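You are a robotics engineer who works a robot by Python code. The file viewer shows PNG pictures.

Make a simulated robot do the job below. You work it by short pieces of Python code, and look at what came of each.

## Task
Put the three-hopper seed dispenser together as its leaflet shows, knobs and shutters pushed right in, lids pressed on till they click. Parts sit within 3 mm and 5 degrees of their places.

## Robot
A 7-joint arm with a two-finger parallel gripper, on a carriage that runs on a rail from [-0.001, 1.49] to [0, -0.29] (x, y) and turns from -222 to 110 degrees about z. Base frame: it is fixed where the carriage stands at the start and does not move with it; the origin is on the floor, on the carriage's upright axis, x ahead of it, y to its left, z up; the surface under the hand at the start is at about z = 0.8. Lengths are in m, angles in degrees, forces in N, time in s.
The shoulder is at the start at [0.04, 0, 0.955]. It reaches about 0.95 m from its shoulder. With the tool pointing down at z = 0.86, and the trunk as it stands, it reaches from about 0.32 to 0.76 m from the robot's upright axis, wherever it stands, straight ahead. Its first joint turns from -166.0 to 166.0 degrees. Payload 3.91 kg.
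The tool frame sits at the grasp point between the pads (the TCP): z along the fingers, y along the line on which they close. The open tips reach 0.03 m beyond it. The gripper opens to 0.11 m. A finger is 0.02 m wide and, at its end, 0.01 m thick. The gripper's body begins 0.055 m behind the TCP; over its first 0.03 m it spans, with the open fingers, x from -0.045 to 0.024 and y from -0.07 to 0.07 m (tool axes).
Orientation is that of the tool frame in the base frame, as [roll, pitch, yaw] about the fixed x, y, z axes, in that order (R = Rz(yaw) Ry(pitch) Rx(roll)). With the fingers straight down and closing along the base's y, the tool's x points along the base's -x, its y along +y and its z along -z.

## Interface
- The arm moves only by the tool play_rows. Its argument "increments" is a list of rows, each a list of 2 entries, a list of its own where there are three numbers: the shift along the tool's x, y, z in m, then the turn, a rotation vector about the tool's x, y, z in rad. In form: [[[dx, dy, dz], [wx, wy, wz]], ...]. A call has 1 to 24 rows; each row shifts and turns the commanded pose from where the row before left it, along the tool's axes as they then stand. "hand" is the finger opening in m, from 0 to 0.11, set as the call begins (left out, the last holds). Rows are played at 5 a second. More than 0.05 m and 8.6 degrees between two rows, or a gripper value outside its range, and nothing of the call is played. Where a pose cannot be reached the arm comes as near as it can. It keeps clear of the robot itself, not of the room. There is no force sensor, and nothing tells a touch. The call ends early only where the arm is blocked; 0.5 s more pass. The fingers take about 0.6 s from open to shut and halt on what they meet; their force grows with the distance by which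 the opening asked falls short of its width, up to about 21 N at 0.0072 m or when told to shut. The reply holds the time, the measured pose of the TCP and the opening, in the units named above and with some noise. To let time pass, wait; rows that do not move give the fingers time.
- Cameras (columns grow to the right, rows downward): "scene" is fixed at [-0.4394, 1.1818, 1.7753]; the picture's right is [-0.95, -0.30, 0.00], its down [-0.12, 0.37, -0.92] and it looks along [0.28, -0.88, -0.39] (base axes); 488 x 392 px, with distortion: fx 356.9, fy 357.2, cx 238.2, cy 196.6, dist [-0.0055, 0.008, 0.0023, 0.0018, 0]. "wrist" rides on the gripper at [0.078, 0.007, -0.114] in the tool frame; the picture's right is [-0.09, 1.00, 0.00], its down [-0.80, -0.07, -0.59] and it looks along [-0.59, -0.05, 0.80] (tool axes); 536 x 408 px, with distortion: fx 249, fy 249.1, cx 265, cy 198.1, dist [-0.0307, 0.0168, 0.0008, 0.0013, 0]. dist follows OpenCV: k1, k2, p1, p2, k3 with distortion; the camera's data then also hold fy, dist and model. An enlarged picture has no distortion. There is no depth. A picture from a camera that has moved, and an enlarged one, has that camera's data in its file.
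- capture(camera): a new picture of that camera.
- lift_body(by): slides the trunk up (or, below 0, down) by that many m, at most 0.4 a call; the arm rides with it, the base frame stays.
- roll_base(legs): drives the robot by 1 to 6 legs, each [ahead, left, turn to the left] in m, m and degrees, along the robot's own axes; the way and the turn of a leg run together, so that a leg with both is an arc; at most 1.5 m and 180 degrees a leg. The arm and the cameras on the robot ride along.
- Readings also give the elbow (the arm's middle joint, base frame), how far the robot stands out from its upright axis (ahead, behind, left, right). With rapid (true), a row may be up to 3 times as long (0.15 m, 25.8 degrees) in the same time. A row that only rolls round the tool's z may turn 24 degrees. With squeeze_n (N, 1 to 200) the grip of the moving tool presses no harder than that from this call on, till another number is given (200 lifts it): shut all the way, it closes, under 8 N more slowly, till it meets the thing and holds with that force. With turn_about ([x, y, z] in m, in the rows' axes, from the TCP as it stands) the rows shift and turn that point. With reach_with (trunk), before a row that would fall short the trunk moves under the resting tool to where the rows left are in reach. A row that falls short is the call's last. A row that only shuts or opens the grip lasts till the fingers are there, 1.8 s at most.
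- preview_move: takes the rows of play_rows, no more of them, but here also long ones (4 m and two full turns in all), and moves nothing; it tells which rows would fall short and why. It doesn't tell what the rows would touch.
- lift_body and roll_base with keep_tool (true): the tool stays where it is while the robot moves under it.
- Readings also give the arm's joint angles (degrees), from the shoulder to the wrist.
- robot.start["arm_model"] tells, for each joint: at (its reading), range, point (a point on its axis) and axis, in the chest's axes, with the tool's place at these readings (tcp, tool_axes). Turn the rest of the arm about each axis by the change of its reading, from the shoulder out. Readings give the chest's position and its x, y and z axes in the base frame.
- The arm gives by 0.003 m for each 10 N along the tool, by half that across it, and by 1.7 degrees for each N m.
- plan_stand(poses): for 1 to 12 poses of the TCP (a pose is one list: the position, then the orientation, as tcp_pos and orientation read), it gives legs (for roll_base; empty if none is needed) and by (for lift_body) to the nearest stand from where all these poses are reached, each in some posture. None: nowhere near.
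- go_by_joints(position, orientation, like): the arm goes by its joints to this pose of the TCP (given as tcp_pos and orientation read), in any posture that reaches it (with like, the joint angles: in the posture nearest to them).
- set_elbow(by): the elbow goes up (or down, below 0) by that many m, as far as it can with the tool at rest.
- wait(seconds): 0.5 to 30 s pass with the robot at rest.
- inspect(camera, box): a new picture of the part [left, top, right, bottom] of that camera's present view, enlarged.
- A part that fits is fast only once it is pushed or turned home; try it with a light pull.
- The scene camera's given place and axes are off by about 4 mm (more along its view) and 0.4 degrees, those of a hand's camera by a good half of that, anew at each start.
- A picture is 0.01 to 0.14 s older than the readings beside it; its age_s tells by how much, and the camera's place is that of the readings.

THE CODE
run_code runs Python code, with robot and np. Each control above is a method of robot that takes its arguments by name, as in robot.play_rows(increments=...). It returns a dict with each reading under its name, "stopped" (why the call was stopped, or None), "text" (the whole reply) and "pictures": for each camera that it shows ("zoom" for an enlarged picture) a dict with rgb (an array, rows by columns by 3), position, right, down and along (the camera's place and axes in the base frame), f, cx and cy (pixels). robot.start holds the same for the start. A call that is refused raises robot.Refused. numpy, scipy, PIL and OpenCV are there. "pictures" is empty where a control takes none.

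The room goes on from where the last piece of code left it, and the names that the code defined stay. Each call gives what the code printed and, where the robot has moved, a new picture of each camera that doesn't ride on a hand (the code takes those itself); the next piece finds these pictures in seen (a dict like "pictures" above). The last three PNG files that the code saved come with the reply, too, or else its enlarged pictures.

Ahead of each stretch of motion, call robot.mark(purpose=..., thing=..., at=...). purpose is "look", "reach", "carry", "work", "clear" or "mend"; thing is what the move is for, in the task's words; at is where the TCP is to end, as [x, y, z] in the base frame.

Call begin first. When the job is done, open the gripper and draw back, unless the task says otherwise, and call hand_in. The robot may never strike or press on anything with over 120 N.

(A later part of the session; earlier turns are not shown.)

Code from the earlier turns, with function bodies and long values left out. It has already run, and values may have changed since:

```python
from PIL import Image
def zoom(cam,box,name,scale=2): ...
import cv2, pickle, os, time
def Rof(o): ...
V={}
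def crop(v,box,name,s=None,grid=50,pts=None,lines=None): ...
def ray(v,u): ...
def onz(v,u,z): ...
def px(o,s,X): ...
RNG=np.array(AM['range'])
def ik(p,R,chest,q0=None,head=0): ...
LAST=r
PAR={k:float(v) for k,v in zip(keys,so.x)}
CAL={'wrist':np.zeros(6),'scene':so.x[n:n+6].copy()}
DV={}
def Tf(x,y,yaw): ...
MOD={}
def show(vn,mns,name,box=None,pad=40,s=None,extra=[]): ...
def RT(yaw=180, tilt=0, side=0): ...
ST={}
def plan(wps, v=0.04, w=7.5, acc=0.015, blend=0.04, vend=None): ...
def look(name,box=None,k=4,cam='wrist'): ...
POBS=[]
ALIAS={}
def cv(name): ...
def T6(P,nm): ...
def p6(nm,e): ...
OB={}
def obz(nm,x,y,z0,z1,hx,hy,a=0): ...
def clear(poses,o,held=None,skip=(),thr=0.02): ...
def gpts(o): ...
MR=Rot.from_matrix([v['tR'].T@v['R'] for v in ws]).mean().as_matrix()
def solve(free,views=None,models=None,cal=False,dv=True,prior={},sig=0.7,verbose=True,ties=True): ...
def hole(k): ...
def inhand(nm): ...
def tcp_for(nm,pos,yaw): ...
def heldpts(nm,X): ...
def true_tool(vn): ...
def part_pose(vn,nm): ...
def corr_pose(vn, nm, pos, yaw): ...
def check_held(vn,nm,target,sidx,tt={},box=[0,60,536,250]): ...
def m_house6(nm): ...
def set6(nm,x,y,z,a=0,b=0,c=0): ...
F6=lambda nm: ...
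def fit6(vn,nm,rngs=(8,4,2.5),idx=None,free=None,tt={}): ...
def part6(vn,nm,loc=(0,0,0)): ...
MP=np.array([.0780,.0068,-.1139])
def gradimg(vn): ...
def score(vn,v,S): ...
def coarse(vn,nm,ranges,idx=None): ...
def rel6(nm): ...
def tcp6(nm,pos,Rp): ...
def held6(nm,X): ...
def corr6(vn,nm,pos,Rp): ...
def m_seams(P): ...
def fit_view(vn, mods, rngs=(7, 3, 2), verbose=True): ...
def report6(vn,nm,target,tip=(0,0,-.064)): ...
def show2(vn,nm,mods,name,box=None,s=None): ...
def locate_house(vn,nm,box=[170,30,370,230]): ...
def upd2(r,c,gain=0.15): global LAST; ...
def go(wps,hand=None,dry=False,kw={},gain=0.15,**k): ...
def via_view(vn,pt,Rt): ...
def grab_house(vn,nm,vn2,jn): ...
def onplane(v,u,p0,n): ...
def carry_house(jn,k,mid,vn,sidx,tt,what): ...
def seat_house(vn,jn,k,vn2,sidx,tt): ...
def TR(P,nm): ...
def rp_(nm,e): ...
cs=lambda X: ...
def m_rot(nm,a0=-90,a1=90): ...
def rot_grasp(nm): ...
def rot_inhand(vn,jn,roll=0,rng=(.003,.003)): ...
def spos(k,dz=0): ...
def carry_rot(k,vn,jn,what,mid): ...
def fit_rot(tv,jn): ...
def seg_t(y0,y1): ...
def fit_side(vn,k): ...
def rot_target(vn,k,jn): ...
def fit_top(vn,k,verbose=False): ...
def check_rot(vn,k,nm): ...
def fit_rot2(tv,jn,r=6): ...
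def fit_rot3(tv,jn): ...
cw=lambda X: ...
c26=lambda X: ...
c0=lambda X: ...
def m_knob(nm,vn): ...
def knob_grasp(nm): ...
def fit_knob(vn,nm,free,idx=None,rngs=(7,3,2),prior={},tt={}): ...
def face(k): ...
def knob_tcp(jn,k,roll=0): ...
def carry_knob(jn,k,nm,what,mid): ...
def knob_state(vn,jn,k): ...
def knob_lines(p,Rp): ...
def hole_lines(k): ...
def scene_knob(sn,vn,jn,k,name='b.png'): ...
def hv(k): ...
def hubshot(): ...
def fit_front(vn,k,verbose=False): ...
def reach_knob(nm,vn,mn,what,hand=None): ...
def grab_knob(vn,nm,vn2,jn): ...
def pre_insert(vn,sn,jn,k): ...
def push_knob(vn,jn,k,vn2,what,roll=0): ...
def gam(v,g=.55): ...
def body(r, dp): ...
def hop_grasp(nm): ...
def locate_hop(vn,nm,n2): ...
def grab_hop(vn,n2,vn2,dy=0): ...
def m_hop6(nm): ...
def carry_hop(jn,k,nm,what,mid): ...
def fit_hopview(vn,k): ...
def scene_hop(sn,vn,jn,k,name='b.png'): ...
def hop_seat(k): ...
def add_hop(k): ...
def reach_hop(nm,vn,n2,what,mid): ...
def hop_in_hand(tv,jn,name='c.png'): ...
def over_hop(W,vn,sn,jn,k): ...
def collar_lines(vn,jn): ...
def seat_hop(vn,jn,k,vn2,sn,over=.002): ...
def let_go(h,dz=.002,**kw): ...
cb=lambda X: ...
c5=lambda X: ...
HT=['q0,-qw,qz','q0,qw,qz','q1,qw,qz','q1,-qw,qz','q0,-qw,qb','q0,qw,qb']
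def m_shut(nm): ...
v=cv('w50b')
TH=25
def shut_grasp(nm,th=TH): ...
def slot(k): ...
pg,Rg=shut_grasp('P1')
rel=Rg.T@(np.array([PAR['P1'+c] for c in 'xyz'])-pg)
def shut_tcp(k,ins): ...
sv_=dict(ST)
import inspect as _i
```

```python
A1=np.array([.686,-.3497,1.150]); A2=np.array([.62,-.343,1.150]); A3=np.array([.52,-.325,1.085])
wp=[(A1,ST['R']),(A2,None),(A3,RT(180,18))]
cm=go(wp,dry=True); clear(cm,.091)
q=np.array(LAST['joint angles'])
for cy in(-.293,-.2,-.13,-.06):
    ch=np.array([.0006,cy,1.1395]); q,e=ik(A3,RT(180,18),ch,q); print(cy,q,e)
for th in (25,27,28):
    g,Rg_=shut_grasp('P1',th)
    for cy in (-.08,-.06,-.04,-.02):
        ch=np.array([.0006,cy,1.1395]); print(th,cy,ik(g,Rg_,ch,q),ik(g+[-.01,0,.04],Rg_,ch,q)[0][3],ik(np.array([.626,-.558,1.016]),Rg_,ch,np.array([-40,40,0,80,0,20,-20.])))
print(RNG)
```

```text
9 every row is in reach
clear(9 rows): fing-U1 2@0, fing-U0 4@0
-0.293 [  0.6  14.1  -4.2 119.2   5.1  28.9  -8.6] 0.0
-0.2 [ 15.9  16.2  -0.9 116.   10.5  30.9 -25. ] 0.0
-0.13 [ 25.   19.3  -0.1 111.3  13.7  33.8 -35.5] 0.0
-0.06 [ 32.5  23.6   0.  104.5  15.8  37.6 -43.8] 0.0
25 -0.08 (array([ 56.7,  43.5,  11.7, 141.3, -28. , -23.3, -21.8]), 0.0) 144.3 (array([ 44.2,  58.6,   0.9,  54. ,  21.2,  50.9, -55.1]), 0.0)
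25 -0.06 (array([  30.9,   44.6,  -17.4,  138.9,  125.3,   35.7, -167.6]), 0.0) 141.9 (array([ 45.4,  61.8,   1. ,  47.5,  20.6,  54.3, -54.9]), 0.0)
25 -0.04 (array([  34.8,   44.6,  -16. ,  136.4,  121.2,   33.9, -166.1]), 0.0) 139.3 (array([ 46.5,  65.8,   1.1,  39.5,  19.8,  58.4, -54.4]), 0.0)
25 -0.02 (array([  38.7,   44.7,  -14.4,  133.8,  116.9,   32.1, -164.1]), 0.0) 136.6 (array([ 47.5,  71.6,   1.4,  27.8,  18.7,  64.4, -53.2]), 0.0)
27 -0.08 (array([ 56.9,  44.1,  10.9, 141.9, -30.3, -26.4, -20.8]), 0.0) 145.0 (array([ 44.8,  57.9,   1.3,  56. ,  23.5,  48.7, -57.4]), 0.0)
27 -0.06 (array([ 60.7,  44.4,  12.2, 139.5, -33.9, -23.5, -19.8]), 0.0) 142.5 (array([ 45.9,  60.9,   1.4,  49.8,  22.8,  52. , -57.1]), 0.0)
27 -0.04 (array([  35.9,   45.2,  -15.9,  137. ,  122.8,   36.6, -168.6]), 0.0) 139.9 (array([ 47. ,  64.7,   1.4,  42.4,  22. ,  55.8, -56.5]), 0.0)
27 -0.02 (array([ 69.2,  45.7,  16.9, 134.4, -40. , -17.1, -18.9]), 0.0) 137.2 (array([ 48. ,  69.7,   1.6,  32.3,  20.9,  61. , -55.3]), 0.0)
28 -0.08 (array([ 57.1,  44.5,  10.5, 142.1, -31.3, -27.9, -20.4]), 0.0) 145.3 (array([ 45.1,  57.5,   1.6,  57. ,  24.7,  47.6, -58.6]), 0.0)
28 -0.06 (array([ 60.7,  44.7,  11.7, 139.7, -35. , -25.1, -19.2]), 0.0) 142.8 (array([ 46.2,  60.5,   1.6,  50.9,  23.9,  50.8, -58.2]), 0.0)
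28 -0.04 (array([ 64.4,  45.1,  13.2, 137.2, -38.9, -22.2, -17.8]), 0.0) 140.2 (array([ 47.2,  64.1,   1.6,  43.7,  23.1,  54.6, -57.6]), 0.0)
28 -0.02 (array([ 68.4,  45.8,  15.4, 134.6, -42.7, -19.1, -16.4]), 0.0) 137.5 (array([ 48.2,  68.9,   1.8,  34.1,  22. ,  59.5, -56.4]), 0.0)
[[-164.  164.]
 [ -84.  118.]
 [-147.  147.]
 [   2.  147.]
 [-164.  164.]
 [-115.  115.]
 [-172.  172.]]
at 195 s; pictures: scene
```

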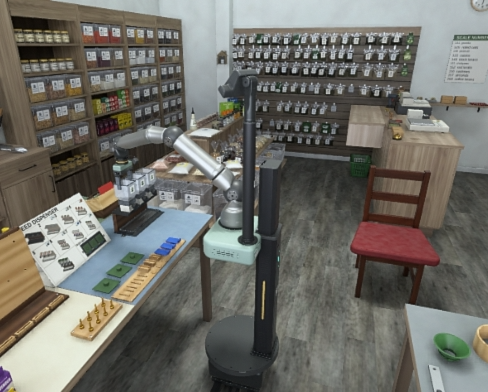

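```python
Rg_=RT(180,25)
picks={n:shut_grasp(n,25)[0] for n in('P1','P2','P3')}
slots={k:np.array([.626,spos(k)[1],1.016]) for k in(-1,0,1)}
for cz in(1.1395,1.05,1.0,.955,.90,.85):
  for cy in(-.16,-.12,-.08,-.04,0,.04):
    ch=np.array([.0006,cy,cz]); s=''
    for n,g in picks.items():
        q,e=ik(g,Rg_,ch,np.array([45,20,0,130,30,20,-70.])); s+=f' {n}: q2 {q[1]:.0f} q4 {q[3]:.0f} q5 {q[4]:.0f} q6 {q[5]:.0f} e{e:.0f} |'
    for k,g in slots.items():
        q,e=ik(g,Rg_,ch,np.array([45,50,0,60,20,50,-55.])); s+=f' S{k}: q4 {q[3]:.0f} q6 {q[5]:.0f} e{e:.0f}|'
    print(cz,cy,s)
```

```text
1.1395 -0.16  P1: q2 87 q4 147 q5 132 q6 85 e12 | P2: q2 111 q4 147 q5 46 q6 -83 e33 | P3: q2 106 q4 147 q5 43 q6 -86 e42 | S-1: q4 73 q6 41 e0| S0: q4 89 q6 31 e0| S1: q4 99 q6 23 e0|
1.1395 -0.12  P1: q2 45 q4 146 q5 138 q6 40 e0 | P2: q2 112 q4 147 q5 48 q6 -81 e20 | P3: q2 110 q4 147 q5 44 q6 -84 e38 | S-1: q4 64 q6 45 e0| S0: q4 83 q6 34 e0| S1: q4 96 q6 26 e0|
1.1395 -0.08  P1: q2 45 q4 141 q5 -18 q6 -21 e0 | P2: q2 84 q4 147 q5 48 q6 -56 e3 | P3: q2 112 q4 147 q5 46 q6 -82 e27 | S-1: q4 54 q6 51 e0| S0: q4 77 q6 38 e0| S1: q4 92 q6 29 e0|
1.1395 -0.04  P1: q2 46 q4 136 q5 -15 q6 -15 e0 | P2: q2 44 q4 144 q5 135 q6 38 e0 | P3: q2 87 q4 147 q5 132 q6 85 e12 | S-1: q4 40 q6 58 e0| S0: q4 70 q6 42 e0| S1: q4 87 q6 32 e0|
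1.1395 0  P1: q2 49 q4 131 q5 -5 q6 -8 e0 | P2: q2 45 q4 139 q5 -18 q6 -18 e0 | P3: q2 45 q4 146 q5 138 q6 40 e0 | S-1: q4 12 q6 72 e6| S0: q4 61 q6 47 e0| S1: q4 81 q6 36 e0|
1.1395 0.04  P1: q2 51 q4 125 q5 9 q6 -3 e0 | P2: q2 48 q4 134 q5 -11 q6 -12 e0 | P3: q2 45 q4 141 q5 -18 q6 -22 e0 | S-1: q4 12 q6 69 e31| S0: q4 49 q6 53 e0| S1: q4 74 q6 40 e0|
1.05 -0.16  P1: q2 24 q4 147 q5 125 q6 16 e29 | P2: q2 114 q4 147 q5 121 q6 115 e52 | P3: q2 110 q4 147 q5 64 q6 -102 e61 | S-1: q4 68 q6 50 e0| S0: q4 85 q6 41 e0| S1: q4 95 q6 34 e0|
1.05 -0.12  P1: q2 24 q4 147 q5 125 q6 16 e10 | P2: q2 24 q4 147 q5 121 q6 17 e38 | P3: q2 116 q4 147 q5 64 q6 -103 e56 | S-1: q4 59 q6 55 e0| S0: q4 79 q6 44 e0| S1: q4 92 q6 36 e0|
1.05 -0.08  P1: q2 25 q4 144 q5 111 q6 22 e0 | P2: q2 24 q4 147 q5 126 q6 16 e20 | P3: q2 112 q4 147 q5 121 q6 115 e46 | S-1: q4 48 q6 61 e0| S0: q4 73 q6 48 e0| S1: q4 88 q6 39 e0|
1.05 -0.04  P1: q2 33 q4 139 q5 14 q6 -2 e0 | P2: q2 24 q4 147 q5 117 q6 22 e0 | P3: q2 24 q4 147 q5 125 q6 16 e30 | S-1: q4 29 q6 70 e0| S0: q4 65 q6 52 e0| S1: q4 82 q6 42 e0|
1.05 0  P1: q2 29 q4 134 q5 84 q6 19 e0 | P2: q2 26 q4 142 q5 105 q6 21 e0 | P3: q2 24 q4 147 q5 125 q6 16 e10 | S-1: q4 12 q6 77 e16| S0: q4 55 q6 57 e0| S1: q4 77 q6 45 e0|
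1.05 0.04  P1: q2 31 q4 128 q5 70 q6 20 e0 | P2: q2 34 q4 137 q5 25 q6 1 e0 | P3: q2 25 q4 144 q5 111 q6 22 e0 | S-1: q4 12 q6 74 e41| S0: q4 42 q6 64 e0| S1: q4 70 q6 49 e0|
1.0 -0.16  P1: q2 15 q4 147 q5 70 q6 6 e28 | P2: q2 11 q4 147 q5 69 q6 9 e49 | P3: q2 111 q4 147 q5 106 q6 115 e59 | S-1: q4 63 q6 56 e0| S0: q4 81 q6 47 e0| S1: q4 92 q6 41 e0|
1.0 -0.12  P1: q2 18 q4 147 q5 78 q6 4 e8 | P2: q2 13 q4 147 q5 67 q6 7 e36 | P3: q2 107 q4 147 q5 107 q6 115 e54 | S-1: q4 54 q6 61 e0| S0: q4 75 q6 50 e0| S1: q4 88 q6 43 e0|
1.0 -0.08  P1: q2 16 q4 144 q5 83 q6 17 e0 | P2: q2 16 q4 147 q5 73 q6 5 e19 | P3: q2 12 q4 147 q5 66 q6 7 e44 | S-1: q4 41 q6 68 e0| S0: q4 68 q6 54 e0| S1: q4 84 q6 45 e0|
1.0 -0.04  P1: q2 18 q4 139 q5 72 q6 19 e0 | P2: q2 14 q4 147 q5 89 q6 16 e0 | P3: q2 15 q4 147 q5 70 q6 6 e28 | S-1: q4 12 q6 82 e3| S0: q4 60 q6 58 e0| S1: q4 79 q6 48 e0|
1.0 0  P1: q2 21 q4 134 q5 63 q6 21 e0 | P2: q2 17 q4 142 q5 78 q6 18 e0 | P3: q2 18 q4 147 q5 78 q6 4 e9 | S-1: q4 12 q6 79 e26| S0: q4 50 q6 63 e0| S1: q4 72 q6 52 e0|
1.0 0.04  P1: q2 24 q4 128 q5 56 q6 24 e0 | P2: q2 20 q4 137 q5 67 q6 20 e0 | P3: q2 16 q4 144 q5 84 q6 17 e0 | S-1: q4 12 q6 77 e50| S0: q4 34 q6 71 e0| S1: q4 65 q6 55 e0|
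0.955 -0.16  P1: q2 6 q4 147 q5 38 q6 13 e20 | P2: q2 3 q4 147 q5 21 q6 13 e40 | P3: q2 1 q4 147 q5 -1 q6 13 e49 | S-1: q4 58 q6 62 e0| S0: q4 76 q6 53 e0| S1: q4 87 q6 47 e0|
0.955 -0.12  P1: q2 5 q4 147 q5 59 q6 17 e1 | P2: q2 5 q4 147 q5 32 q6 13 e28 | P3: q2 2 q4 147 q5 14 q6 13 e45 | S-1: q4 47 q6 68 e0| S0: q4 70 q6 56 e0| S1: q4 84 q6 49 e0|
0.955 -0.08  P1: q2 8 q4 143 q5 58 q6 20 e0 | P2: q2 6 q4 147 q5 43 q6 13 e11 | P3: q2 4 q4 147 q5 26 q6 13 e35 | S-1: q4 31 q6 76 e0| S0: q4 63 q6 60 e0| S1: q4 79 q6 51 e0|
0.955 -0.04  P1: q2 11 q4 138 q5 54 q6 23 e0 | P2: q2 6 q4 145 q5 60 q6 19 e0 | P3: q2 6 q4 147 q5 37 q6 13 e20 | S-1: q4 12 q6 84 e14| S0: q4 54 q6 64 e0| S1: q4 74 q6 54 e0|
0.955 0  P1: q2 15 q4 133 q5 50 q6 26 e0 | P2: q2 9 q4 141 q5 56 q6 22 e0 | P3: q2 5 q4 147 q5 58 q6 16 e2 | S-1: q4 12 q6 81 e37| S0: q4 42 q6 70 e0| S1: q4 68 q6 58 e0|
0.955 0.04  P1: q2 18 q4 127 q5 46 q6 29 e0 | P2: q2 13 q4 135 q5 52 q6 25 e0 | P3: q2 8 q4 143 q5 58 q6 20 e0 | S-1: q4 12 q6 79 e60| S0: q4 15 q6 84 e0| S1: q4 60 q6 62 e0|
0.9 -0.16  P1: q2 -30 q4 147 q5 70 q6 49 e2 | P2: q2 -61 q4 147 q5 78 q6 78 e21 | P3: q2 -65 q4 147 q5 77 q6 76 e29 | S-1: q4 48 q6 71 e0| S0: q4 69 q6 61 e0| S1: q4 81 q6 55 e0|
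0.9 -0.12  P1: q2 -4 q4 144 q5 39 q6 25 e0 | P2: q2 -54 q4 147 q5 78 q6 73 e10 | P3: q2 -62 q4 147 q5 78 q6 78 e25 | S-1: q4 34 q6 78 e0| S0: q4 63 q6 64 e0| S1: q4 77 q6 57 e0|
0.9 -0.08  P1: q2 -0 q4 140 q5 40 q6 28 e0 | P2: q2 -6 q4 146 q5 38 q6 24 e0 | P3: q2 -58 q4 147 q5 78 q6 76 e16 | S-1: q4 12 q6 88 e8| S0: q4 55 q6 68 e0| S1: q4 72 q6 59 e0|
0.9 -0.04  P1: q2 4 q4 135 q5 39 q6 31 e0 | P2: q2 -2 q4 142 q5 39 q6 27 e0 | P3: q2 -36 q4 147 q5 72 q6 54 e3 | S-1: q4 12 q6 86 e30| S0: q4 44 q6 73 e0| S1: q4 67 q6 62 e0|
0.9 0  P1: q2 8 q4 130 q5 39 q6 33 e0 | P2: q2 2 q4 138 q5 40 q6 29 e0 | P3: q2 -4 q4 144 q5 39 q6 25 e0 | S-1: q4 12 q6 83 e52| S0: q4 26 q6 82 e0| S1: q4 60 q6 66 e0|
0.9 0.04  P1: q2 12 q4 124 q5 38 q6 36 e0 | P2: q2 6 q4 133 q5 39 q6 32 e0 | P3: q2 -0 q4 140 q5 40 q6 28 e0 | S-1: q4 12 q6 81 e76| S0: q4 12 q6 87 e16| S1: q4 51 q6 70 e0|
0.85 -0.16  P1: q2 -14 q4 143 q5 26 q6 32 e0 | P2: q2 -19 q4 146 q5 21 q6 30 e0 | P3: q2 -63 q4 147 q5 70 q6 78 e5 | S-1: q4 35 q6 81 e0| S0: q4 61 q6 69 e0| S1: q4 73 q6 62 e0|
0.85 -0.12  P1: q2 -10 q4 140 q5 29 q6 34 e0 | P2: q2 -16 q4 144 q5 25 q6 32 e0 | P3: q2 -29 q4 147 q5 48 q6 41 e1 | S-1: q4 12 q6 92 e6| S0: q4 53 q6 72 e0| S1: q4 69 q6 64 e0|
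0.85 -0.08  P1: q2 -6 q4 136 q5 30 q6 36 e0 | P2: q2 -12 q4 142 q5 28 q6 33 e0 | P3: q2 -18 q4 146 q5 23 q6 31 e0 | S-1: q4 12 q6 89 e26| S0: q4 44 q6 77 e0| S1: q4 64 q6 67 e0|
0.85 -0.04  P1: q2 -2 q4 131 q5 32 q6 38 e0 | P2: q2 -8 q4 138 q5 30 q6 35 e0 | P3: q2 -14 q4 143 q5 26 q6 32 e0 | S-1: q4 12 q6 87 e47| S0: q4 27 q6 85 e0| S1: q4 58 q6 70 e0|
0.85 0  P1: q2 3 q4 126 q5 32 q6 40 e0 | P2: q2 -4 q4 134 q5 31 q6 37 e0 | P3: q2 -10 q4 140 q5 29 q6 34 e0 | S-1: q4 12 q6 84 e69| S0: q4 12 q6 91 e14| S1: q4 50 q6 74 e0|
0.85 0.04  P1: q2 7 q4 121 q5 32 q6 43 e0 | P2: q2 0 q4 129 q5 32 q6 39 e0 | P3: q2 -6 q4 136 q5 30 q6 36 e0 | S-1: q4 12 q6 82 e92| S0: q4 12 q6 88 e34| S1: q4 38 q6 80 e0|
at 195 s; pictures: none, as the robot has not moved
```

```python
TH=27
A1=np.array([.6865,-.3497,1.158]); A2=np.array([.61,-.343,1.155]); A3=np.array([.51,-.325,1.08])
wp=[(A1,ST['R'],.025),(A2,None),(A3,RT(180,TH))]
cm=go(wp,dry=True,blend=.025); clear(cm,.091)
print(np.array([c[0] for c in cm]).round(4))
```

```text
10 every row is in reach
clear(10 rows): fing-U1 2@0, fing-U0 4@0
[[ 0.6869 -0.3497  1.1056]
 [ 0.6867 -0.3497  1.1253]
 [ 0.683  -0.3494  1.1482]
 [ 0.6578 -0.3472  1.1569]
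 [ 0.6207 -0.3438  1.1542]
 [ 0.5873 -0.3389  1.138 ]
 [ 0.5574 -0.3335  1.1156]
 [ 0.5312 -0.3288  1.0959]
 [ 0.5153 -0.326   1.084 ]
 [ 0.51   -0.325   1.08  ]]
at 195 s; pictures: scene
```

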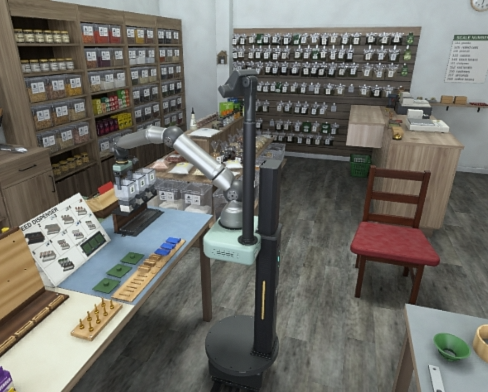

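```python
robot.mark(purpose='clear',thing='hopper',at=A3.round(4).tolist())
go(wp,blend=.025)
look('w66',[0,0,536,260],4)
crop(V['w66'],[0,0,2144,1040],'a.png',s=.62,grid=100)
crop(V['w66'],[200,300,1300,950],'b.png',grid=50)
```

```text
t 197.8 tcp [0.5099, -0.3253, 1.0807] [-179.9, 27.0, -179.8] open 0.0913 q [-8.4, 11.2, -14.1, 127.1, 18.1, 15.8, -21.4] chest z 1.1396 
   meas-cmd [-0.1 -0.3  0.7] [-0.09 -0.    0.15]
at 198 s; pictures: scene, a.png, b.png
```

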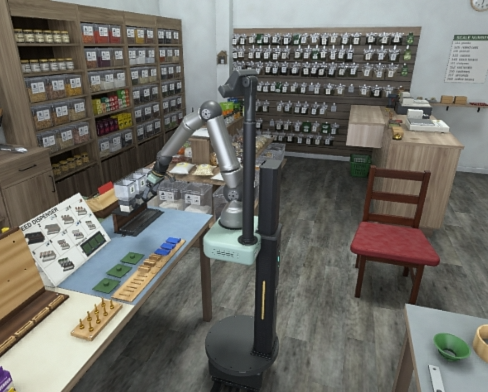

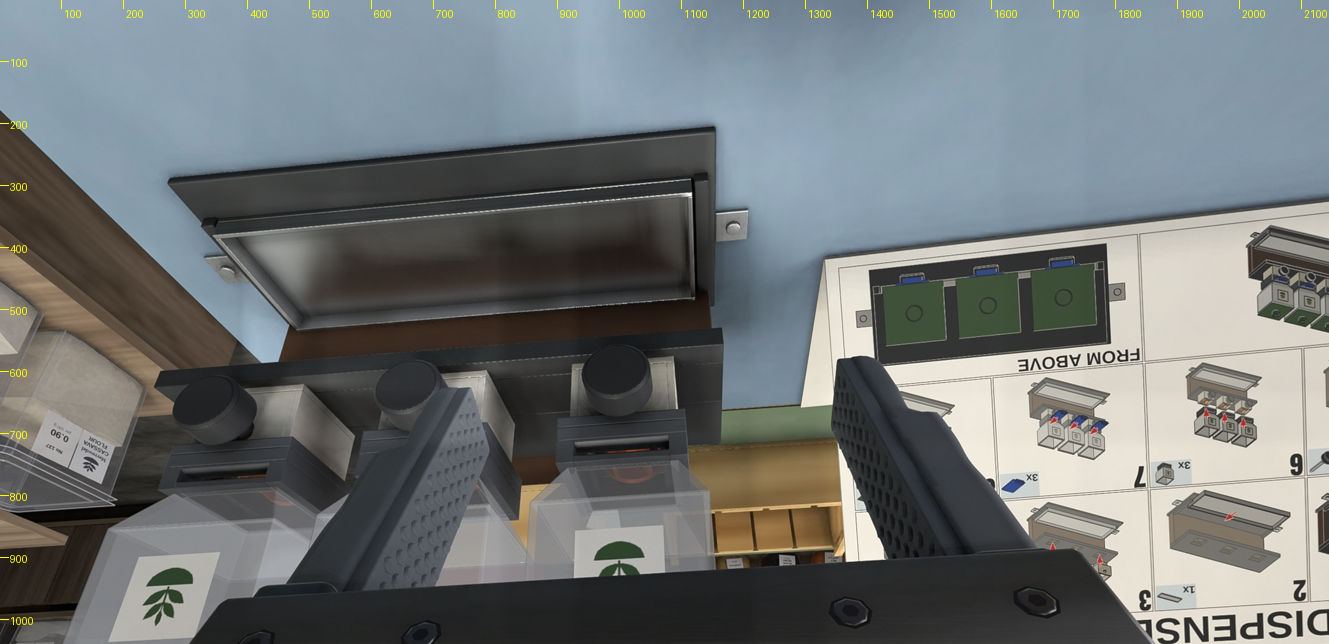

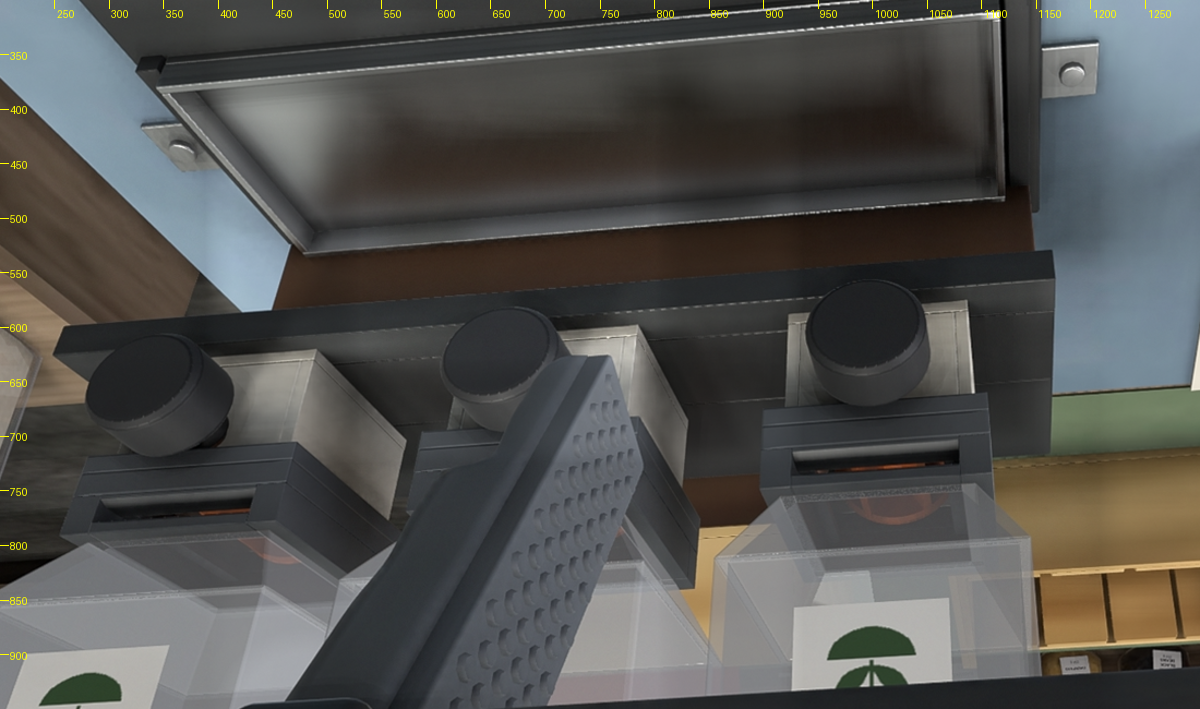

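```python
look('w66b',[50,130,300,215],6)
v=gam(V['w66b'],.6)
crop(v,[1000,110,1420,420],'a.png',grid=20)
crop(v,[60,150,600,480],'b.png',grid=20)
z=zoom('wrist',[342,88,452,160],'c.png',2.2)
print(fit_view('w66',{'stand':([16,27,17,18,12,26,13,15],{})}) if 0 else '')
for i,s in enumerate(MOD['stand'](PAR)): print(i,np.round(s[0],4),np.round(s[1],4))
```

```text
0 [ 0.6669 -0.3688  0.9302] [ 0.6669 -0.3309  0.9302]
1 [ 0.6669 -0.3309  0.9302] [ 0.7048 -0.3308  0.9302]
2 [ 0.7048 -0.3308  0.9302] [ 0.7048 -0.3687  0.9302]
3 [ 0.7048 -0.3687  0.9302] [ 0.6669 -0.3688  0.9302]
4 [ 0.6671 -0.4729  0.9302] [ 0.667  -0.435   0.9302]
5 [ 0.667  -0.435   0.9302] [ 0.7049 -0.435   0.9302]
6 [ 0.7049 -0.435   0.9302] [ 0.705  -0.4729  0.9302]
7 [ 0.705  -0.4729  0.9302] [ 0.6671 -0.4729  0.9302]
8 [ 0.6672 -0.577   0.9302] [ 0.6672 -0.5392  0.9302]
9 [ 0.6672 -0.5392  0.9302] [ 0.7051 -0.5391  0.9302]
10 [ 0.7051 -0.5391  0.9302] [ 0.7051 -0.577   0.9302]
11 [ 0.7051 -0.577   0.9302] [ 0.6672 -0.577   0.9302]
12 [ 0.6525 -0.6141  0.9302] [ 0.6521 -0.2939  0.9302]
13 [ 0.6521 -0.2939  0.9302] [ 0.7555 -0.2938  0.9302]
14 [ 0.7555 -0.2938  0.9302] [ 0.756  -0.6139  0.9302]
15 [ 0.756  -0.6139  0.9302] [ 0.6525 -0.6141  0.9302]
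16 [ 0.6166 -0.6186  0.8068] [ 0.6161 -0.2895  0.8068]
17 [ 0.6161 -0.2895  0.8068] [ 0.7575 -0.2893  0.8068]
18 [ 0.7579 -0.6184  0.8068] [ 0.6166 -0.6186  0.8068]
19 [ 0.641  -0.3019  0.814 ] [ 0.7322 -0.3018  0.814 ]
20 [ 0.6409 -0.2939  0.814 ] [ 0.7321 -0.2938  0.814 ]
21 [ 0.6414 -0.6061  0.814 ] [ 0.7326 -0.606   0.814 ]
22 [ 0.6414 -0.6141  0.814 ] [ 0.7326 -0.614   0.814 ]
23 [ 0.641  -0.3019  0.8068] [ 0.7322 -0.3018  0.8068]
24 [ 0.6414 -0.6061  0.8068] [ 0.7326 -0.606   0.8068]
25 [ 0.7326 -0.606   0.8068] [ 0.7322 -0.3018  0.8068]
26 [ 0.6525 -0.6141  0.9183] [ 0.6521 -0.2939  0.9183]
27 [ 0.6166 -0.6186  0.8008] [ 0.6161 -0.2895  0.8008]
at 198 s; pictures: a.png, b.png, c.png
```

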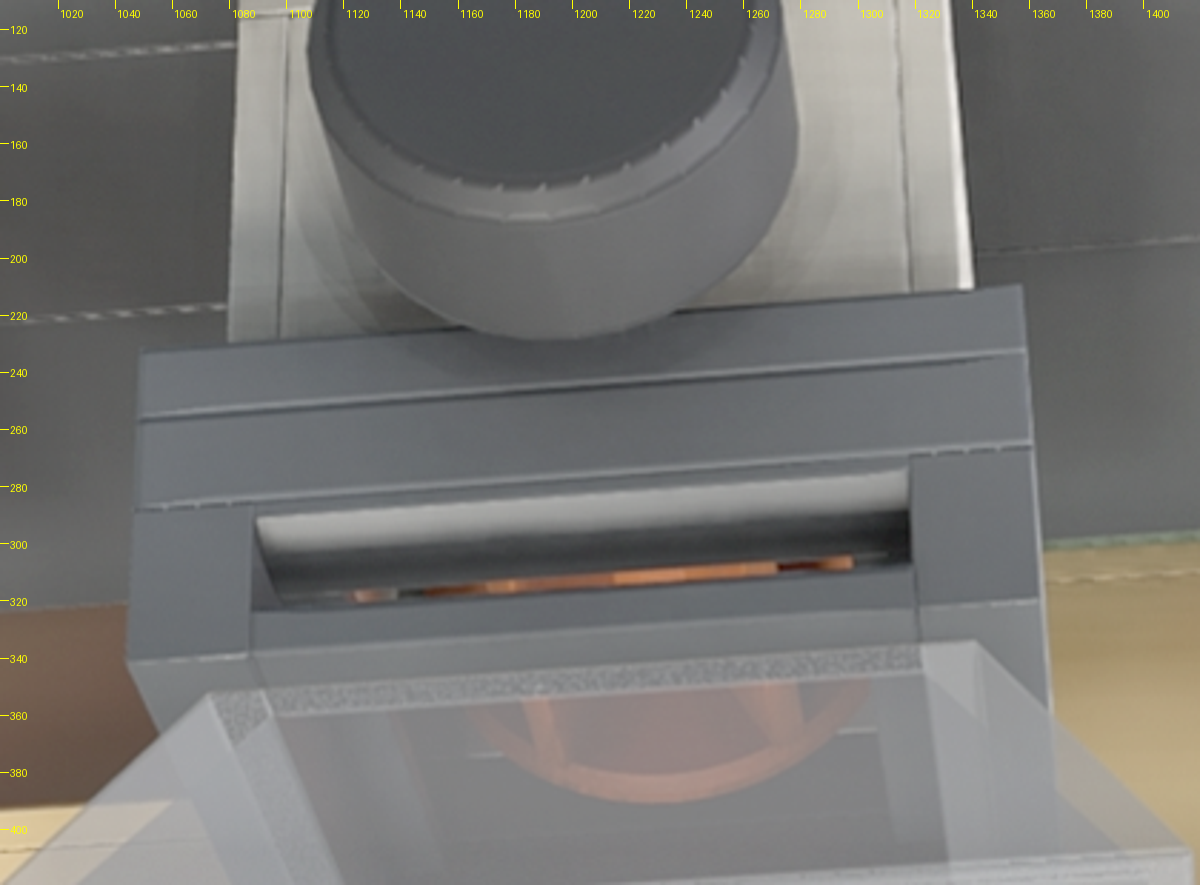

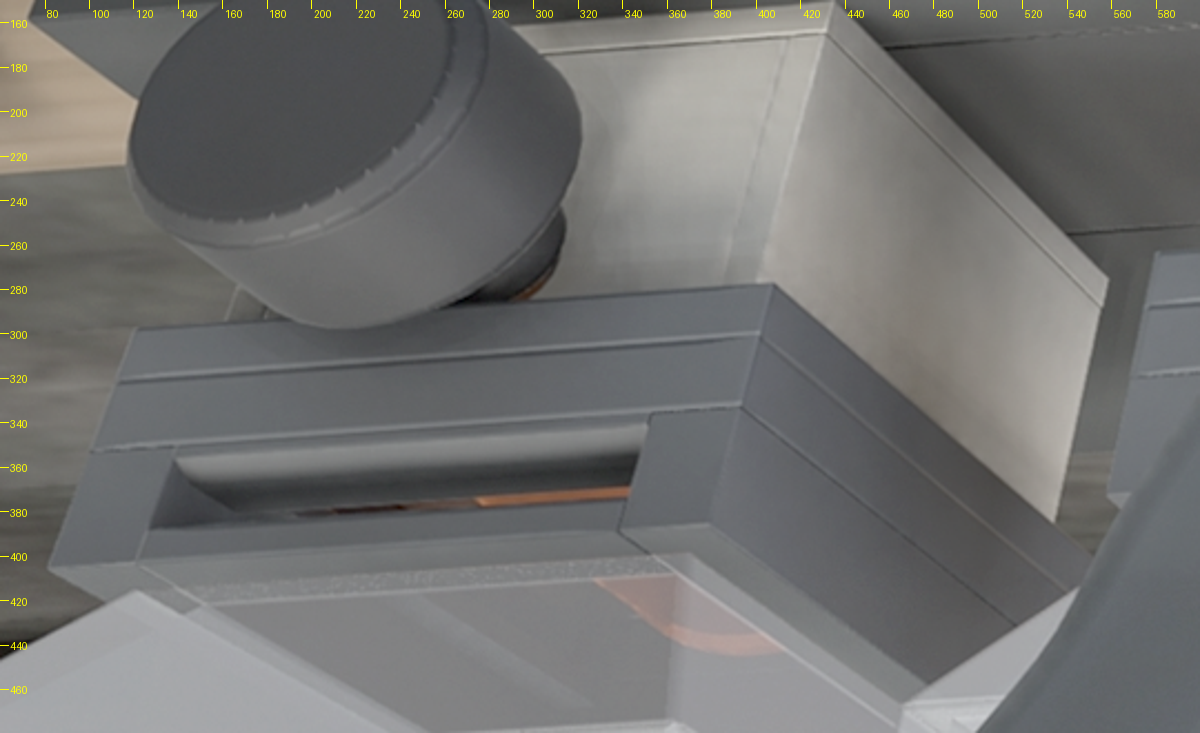

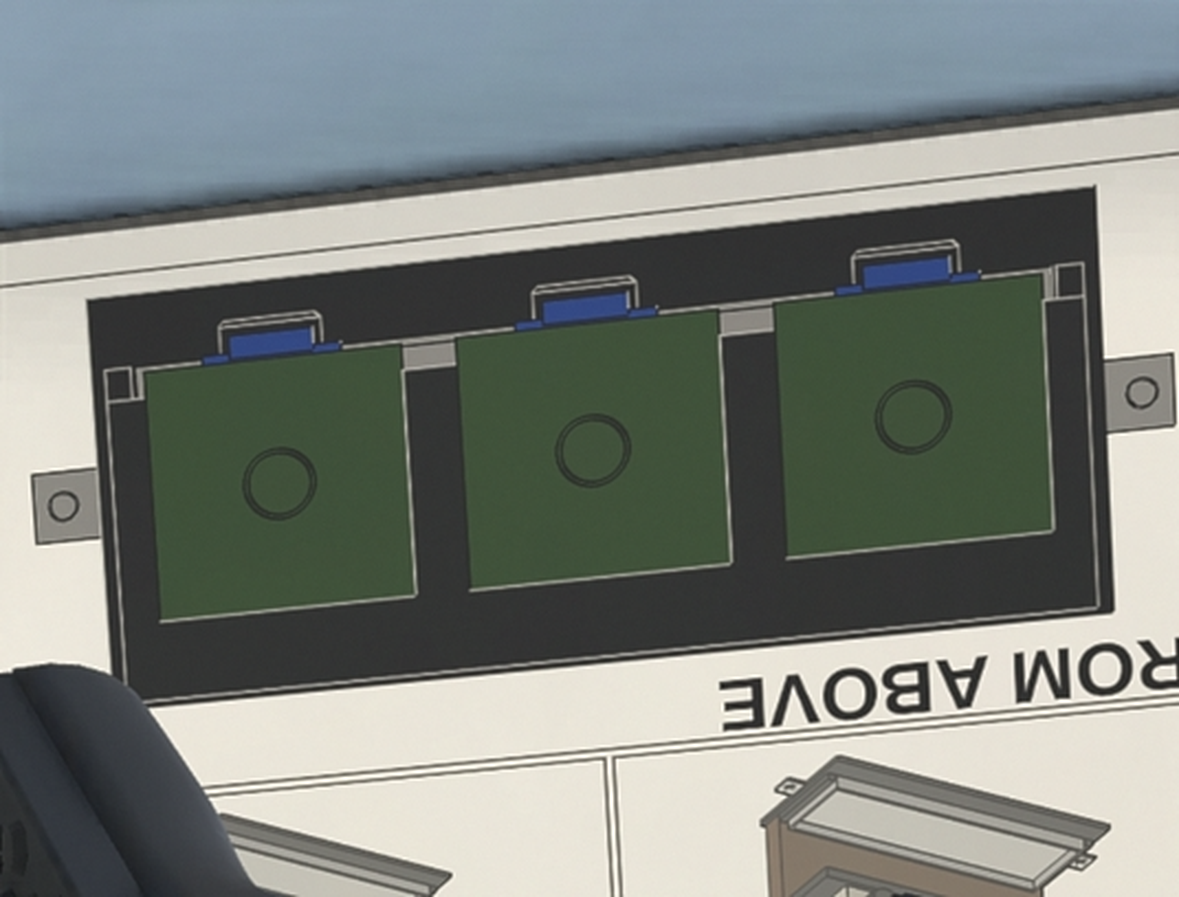

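```python
tb=lambda a,b:((a+PAR['bL'])/(2*PAR['bL']),(b+PAR['bL'])/(2*PAR['bL']))
mods={'stand':([16,27,17,18,12,26,13],{16:(.03,.97),27:(.03,.97),17:(.02,.9),18:(.7,.98),12:seg_t(.04,.08),26:(.05,.97),13:(.02,.95)})}
fit_view('w66',mods); print((DV['w66']*1000).round(1),((true_tool('w66')[0]-ST['cp'])*1000).round(1))
show('w66',['stand','Sm','S0','Sp'],'a.png',box=[200,180,1300,900])
# 6x view shares the pose
V['w66b']['P']=V['w66']['P']; V['w66b']['R']=V['w66']['R']; ALIAS['w66b']='w66'
def onx(v,u,x):
    d=ray(v,u); return v['P']+d*(x-v['P'][0])/d[0]
v=cv('w66b')
o,s=(1000,110),1200/420
for n,X in dict(skL=(140,349),skR=(1022,286),s1L=(138,418),s1R=(1026,352),s2L=(135,509),s2R=(1032,443),flL=(256,518),flR=(907,469),tpL=(252,612),tpR=(912,565),ctL=(128,660),ctR=(1040,598)).items():
    print('near',n,((onx(v,px(o,s,X),spos(1)[0]-.0328)-spos(1))*1000).round(1))
o,s=(60,150),1200/540
for n,X in dict(skL=(135,328),skR=(773,283),s1L=(117,380),s1R=(760,334),s2L=(92,452),s2R=(742,406),flL=(174,459),flR=(647,423),tpL=(150,530),tpR=(627,499),ctL=(48,568),ctR=(710,523)).items():
    print('far',n,((onx(v,px(o,s,X),spos(-1)[0]-.0328)-spos(-1))*1000).round(1))
```

```text
w66/stand n7 0.4 
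[ 0.  -0.1  0.1 -0.3  0.3 -1.1] [ 0.8 -0.1  1.4]
a.png origin 200 180 scale 1.091
near skL [-32.8 -33.7  -5.4]
near skR [-32.8  32.4  -5.4]
near s1L [-32.8 -33.6   0.7]
near s1R [-32.8  32.4   0.4]
near s2L [-32.8 -33.5   8.6]
near s2R [-32.8  32.4   8.2]
near flL [-32.8 -24.5  10.1]
near flR [-32.8  23.3   9.7]
near tpL [-32.8 -24.6  18. ]
near tpR [-32.8  23.3  17.8]
near ctL [-32.8 -33.5  21.3]
near ctR [-32.8  32.3  21.2]
far skL [-32.8 -32.7  -5.2]
far skR [-32.8  33.1  -5.2]
far s1L [-32.8 -32.6   0.8]
far s1R [-32.8  33.2   0.7]
far s2L [-32.8 -32.4   8.9]
far s2R [-32.8  33.4   8.8]
far flL [-32.8 -23.6  10.4]
far flR [-32.8  24.1  10. ]
far tpL [-32.8 -23.4  18.2]
far tpR [-32.8  24.3  18.3]
far ctL [-32.8 -32.5  21.6]
far ctR [-32.8  33.3  21.5]
at 198 s; pictures: a.png
```

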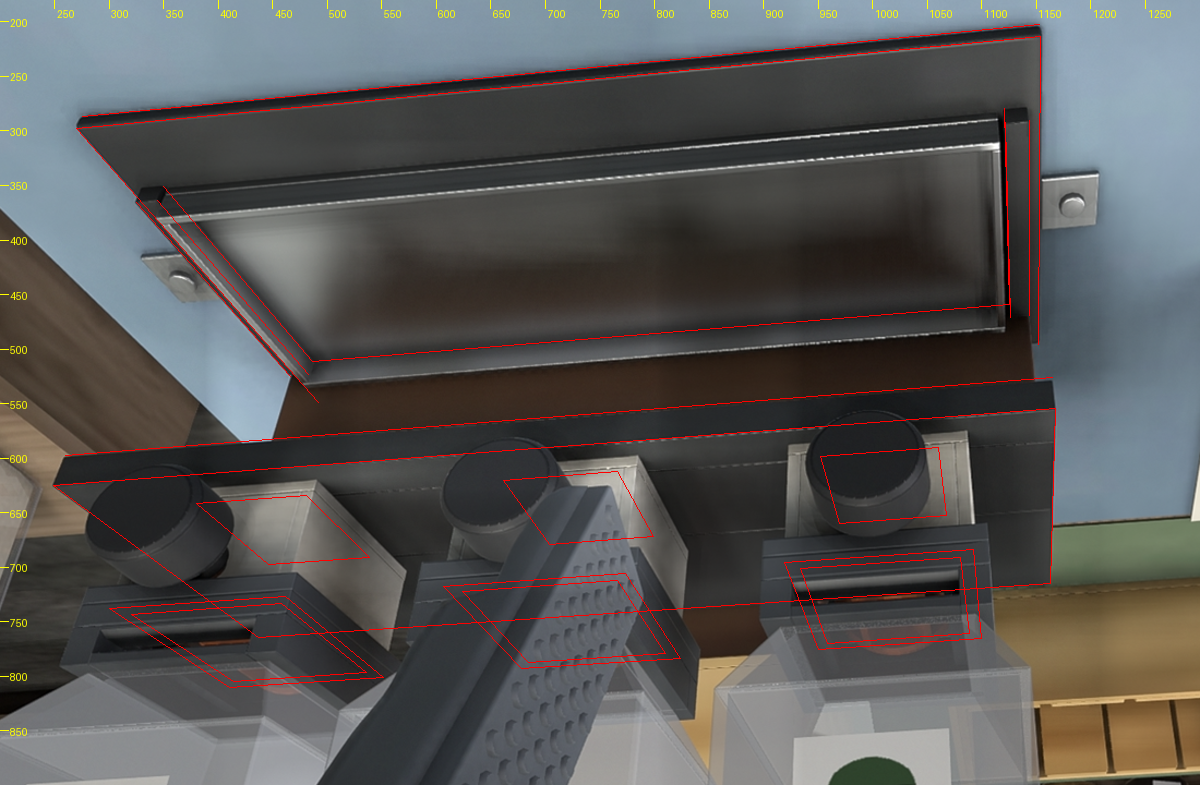

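```python
def stretch(v,lo,hi,g=.8):
    w=dict(v); a=cv2.GaussianBlur(v['rgb'].astype(np.float32),(0,0),.7); w['rgb']=(255*np.clip((a-lo)/(hi-lo),0,1)**g).astype(np.uint8); return w
v=stretch(cv('w66b'),10,95)
c=spos(-1); L=[(c+[-.0328,-.0236,.0103],c+[-.0328+.02,-.0236,.0103])]
crop(v,[90,325,230,415],'a.png',grid=10,lines=L)
c=spos(1); L=[(c+[-.0328,-.0245,.0101],c+[-.0328+.02,-.0245,.0101])]
crop(v,[1060,270,1180,350],'b.png',grid=10,lines=L)
crop(v,[270,315,420,410],'c.png',grid=10)
```

```text
at 198 s; pictures: a.png, b.png, c.png
```

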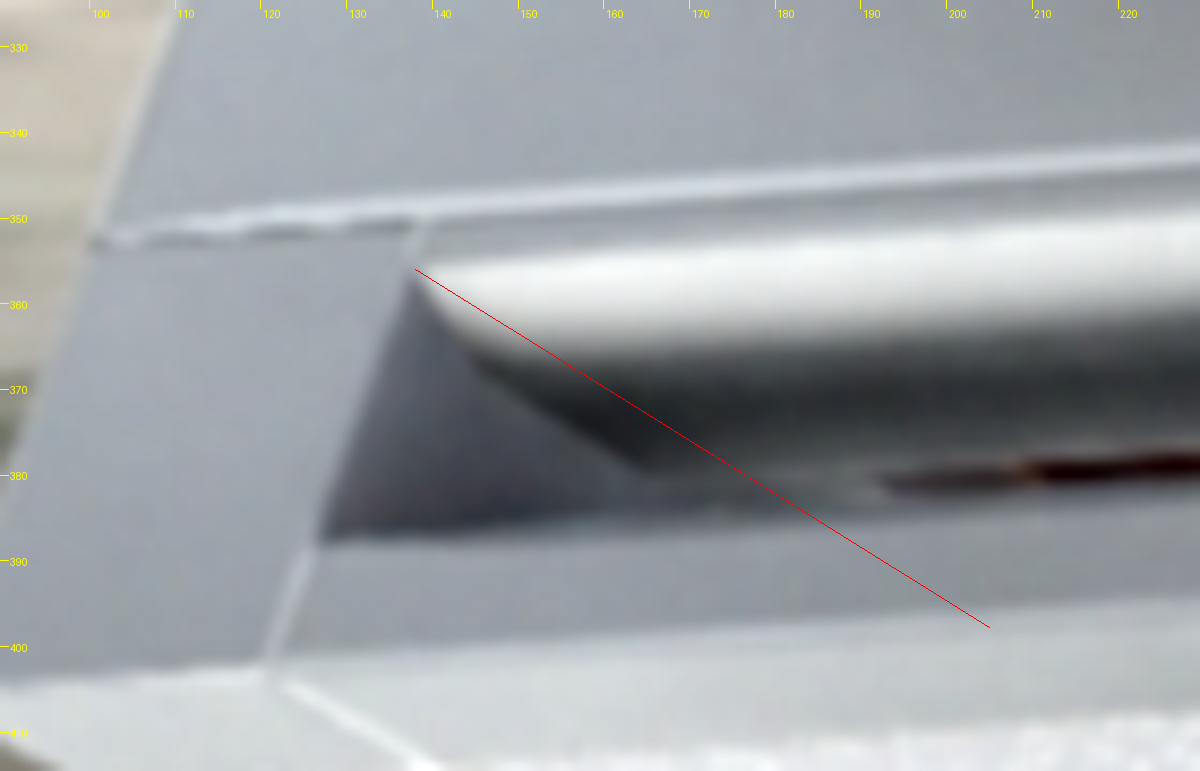

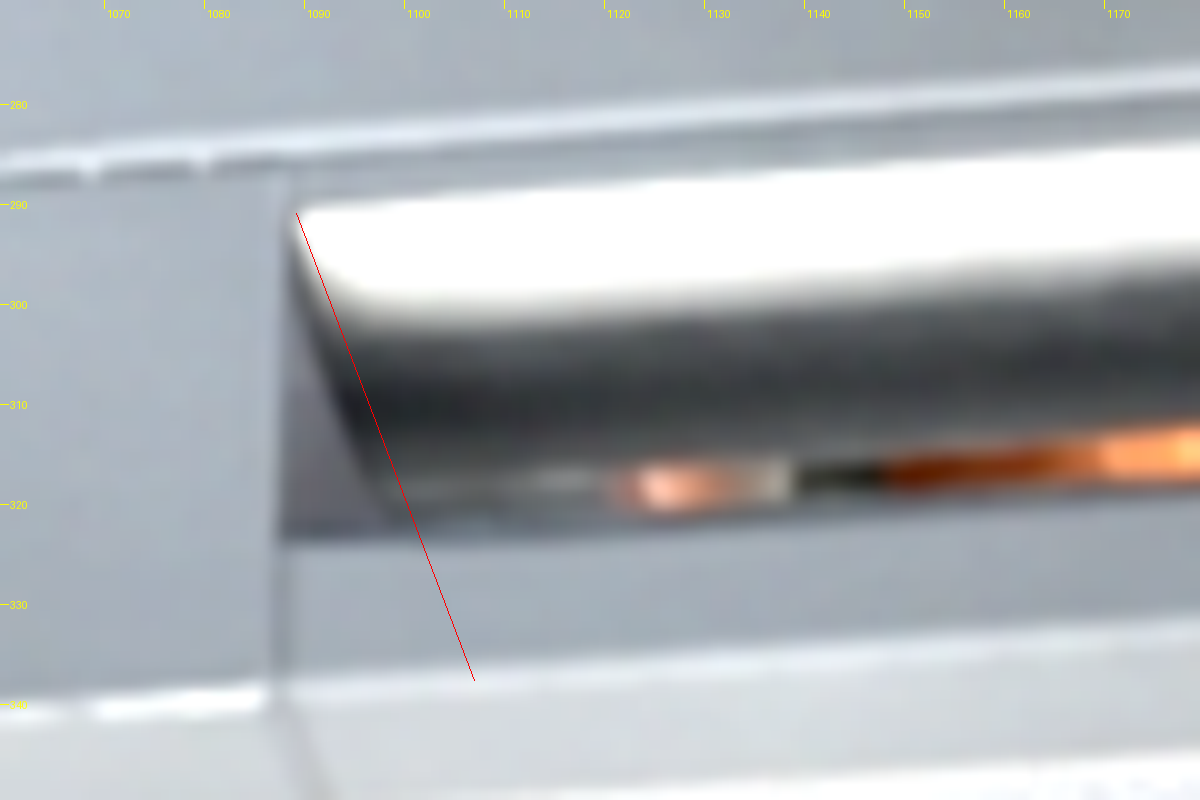

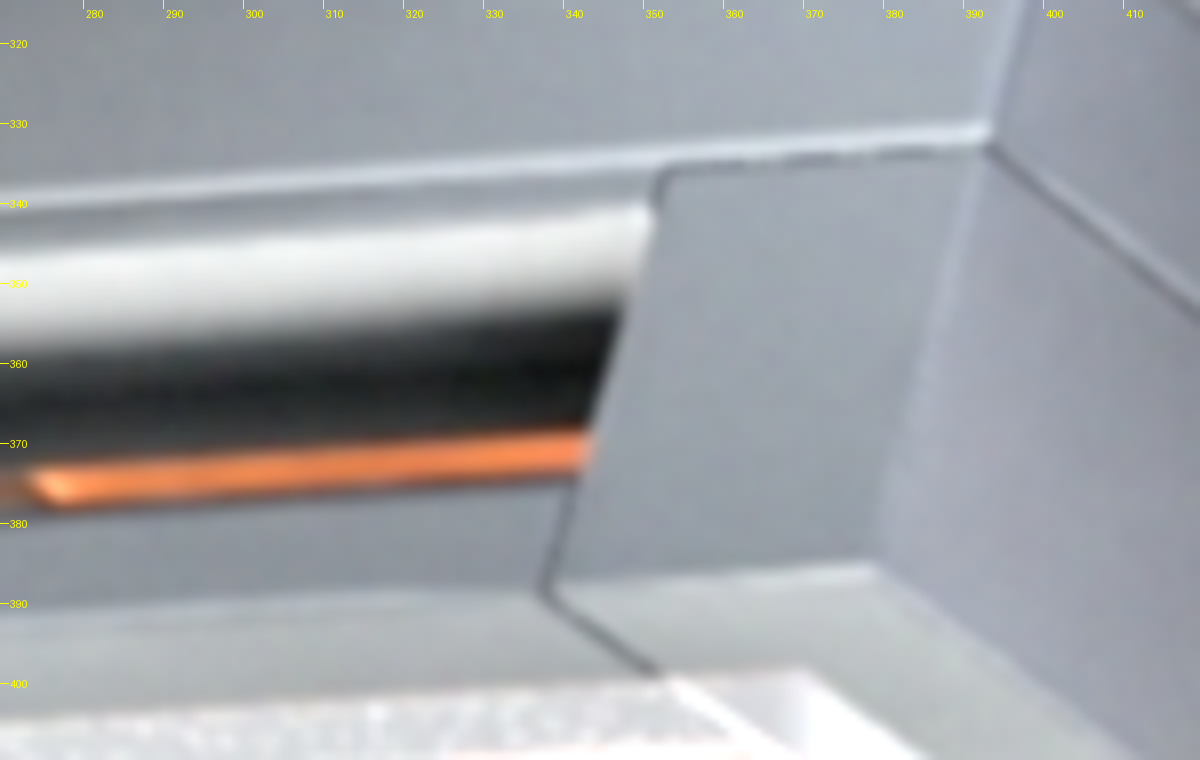

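```python
def ony(v,u,y):
    d=ray(v,u); return v['P']+d*(y-v['P'][1])/d[1]
v=cv('w66b'); o,s=(90,325),1200/140
for X in [(412,269),(476,374),(645,468),(316,545)]:
    print(((ony(v,px(o,s,X),spos(-1)[1]-.0237)-spos(-1))*1000).round(1))
# collar front model: origin = middle of the slot mouth
def m_col(nm):
    def g(P):
        T=Tf(P[nm+'x'],P[nm+'y'],P[nm+'a']); z=P[nm+'z']; h=.033; w=.0239
        a=lambda v_,dz:T(0,v_,z+dz)
        return [(a(-h,-.0194),a(h,-.0194)),(a(-h,-.0194),a(-h,.0073)),(a(h,-.0194),a(h,.0073)),(a(-h,.0073),a(h,.0073)),
                (a(-w,-.004),a(w,-.004)),(a(-w,.004),a(w,.004)),(a(-w,-.004),a(-w,.004)),(a(w,-.004),a(w,.004)),
                (a(-h,-.0194),T(2*h,-h,z-.0194)),(a(h,-.0194),T(2*h,h,z-.0194))]
    return g
CN={-1:'Cm',0:'C0',1:'Cp'}
for k,dy in((-1,.0003),(0,0),(1,-.0006)):
    nm=CN[k]; c=spos(k); PAR.update({nm+'x':c[0]-.0328,nm+'y':c[1]+dy,nm+'z':c[2]+.0141,nm+'a':.15}); MOD[nm]=m_col(nm)
def slot(k): nm=CN[k]; return np.array([PAR[nm+'x'],PAR[nm+'y'],PAR[nm+'z']])
V['w66g']=gam(V['w66b'],.6); ALIAS['w66g']='w66'
show('w66g',['Cm','C0'],'a.png',box=[60,200,1000,500]); show('w66g',['C0','Cp'],'b.png',box=[800,150,1420,480])
print([slot(k).round(4) for k in(-1,0,1)])
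```

```text
[-32.8 -23.7  10.3]
[-30.  -23.7  11.8]
[-24.4 -23.7  11.6]
[-32.7 -23.7  18.1]
a.png origin 60 200 scale 1.277
b.png origin 800 150 scale 1.935
[array([ 0.6541, -0.5579,  0.9883]), array([ 0.6543, -0.4531,  0.9883]), array([ 0.6544, -0.35  ,  0.9883])]
at 198 s; pictures: a.png, b.png
```

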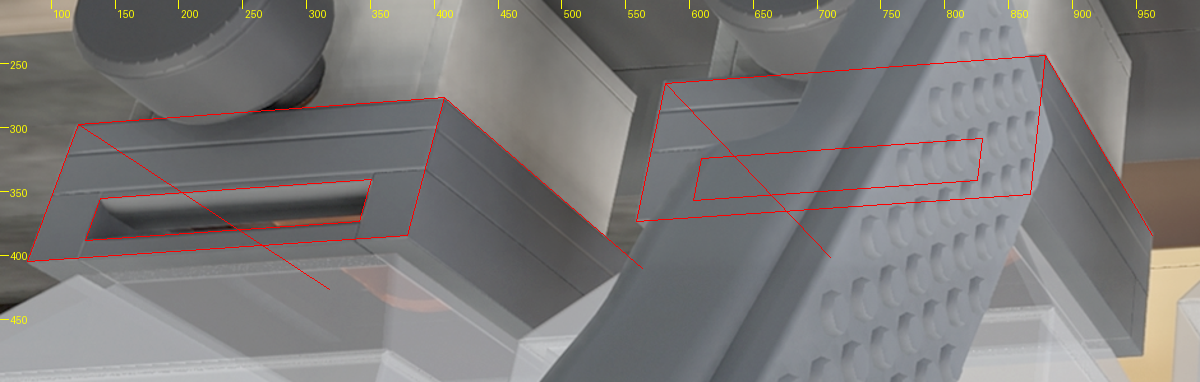

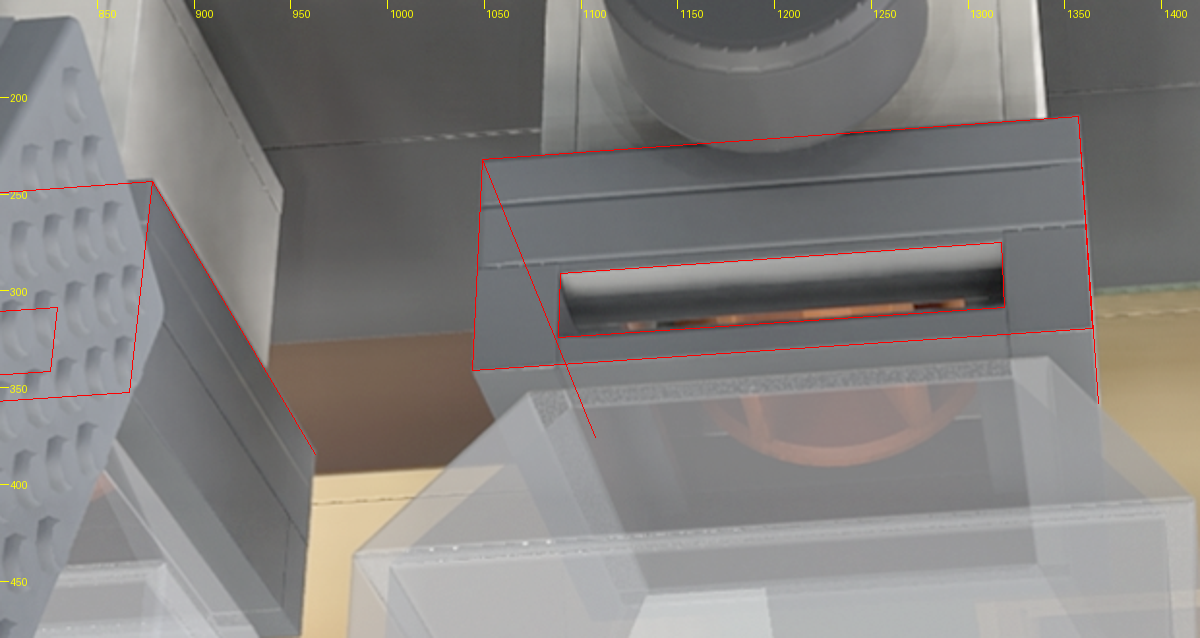

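```python
g1,Rg=shut_grasp('P1',TH)
robot.mark(purpose='reach',thing='shutter',at=g1.round(4).tolist())
r=robot.roll_base(legs=[[0,.235,0]],keep_tool=True); print(r['text'][:400])
body(r,np.zeros(3))
hov=g1+[-.004,0,.035]
wp=[(hov+[.03,0,.05],None),(hov,Rg)]
cm=go(wp,dry=True); clear(cm,.04)
```

```text
clock: 203.0
tcp_pos: [0.51, -0.3212, 1.0795]
orientation: [-179.9, 27.0, -179.8]
opening: 0.0913
joint angles: [30.1, 21.1, -5.8, 111.9, 36.8, 29.5, -65.1]
elbow: [0.1853, -0.1416, 1.4819]
trunk travel left (down, up): [-0.585, 0.005]
robot x, y, heading: [0.0048, -0.0511, -0.3]
stands out: [0.533, 0.209, 1.755, 0.446]
chest position: [0.0, -0.0527, 1.1397]
chest axes: [[1.0, -0.0046, 0.0], [0.00
t 203.0 tcp [0.51, -0.3212, 1.0795] [-179.9, 27.0, -179.8] open 0.0913 q [30.1, 21.1, -5.8, 111.9, 36.8, 29.5, -65.1] chest z 1.1397 
   meas-pred [ 0.   3.8 -0.6] [-0.08 -0.    0.13] [-0.585, 0.005] [0.0048, -0.0511, -0.3]
10 every row is in reach
clear(10 rows):
at 203 s; pictures: scene
```

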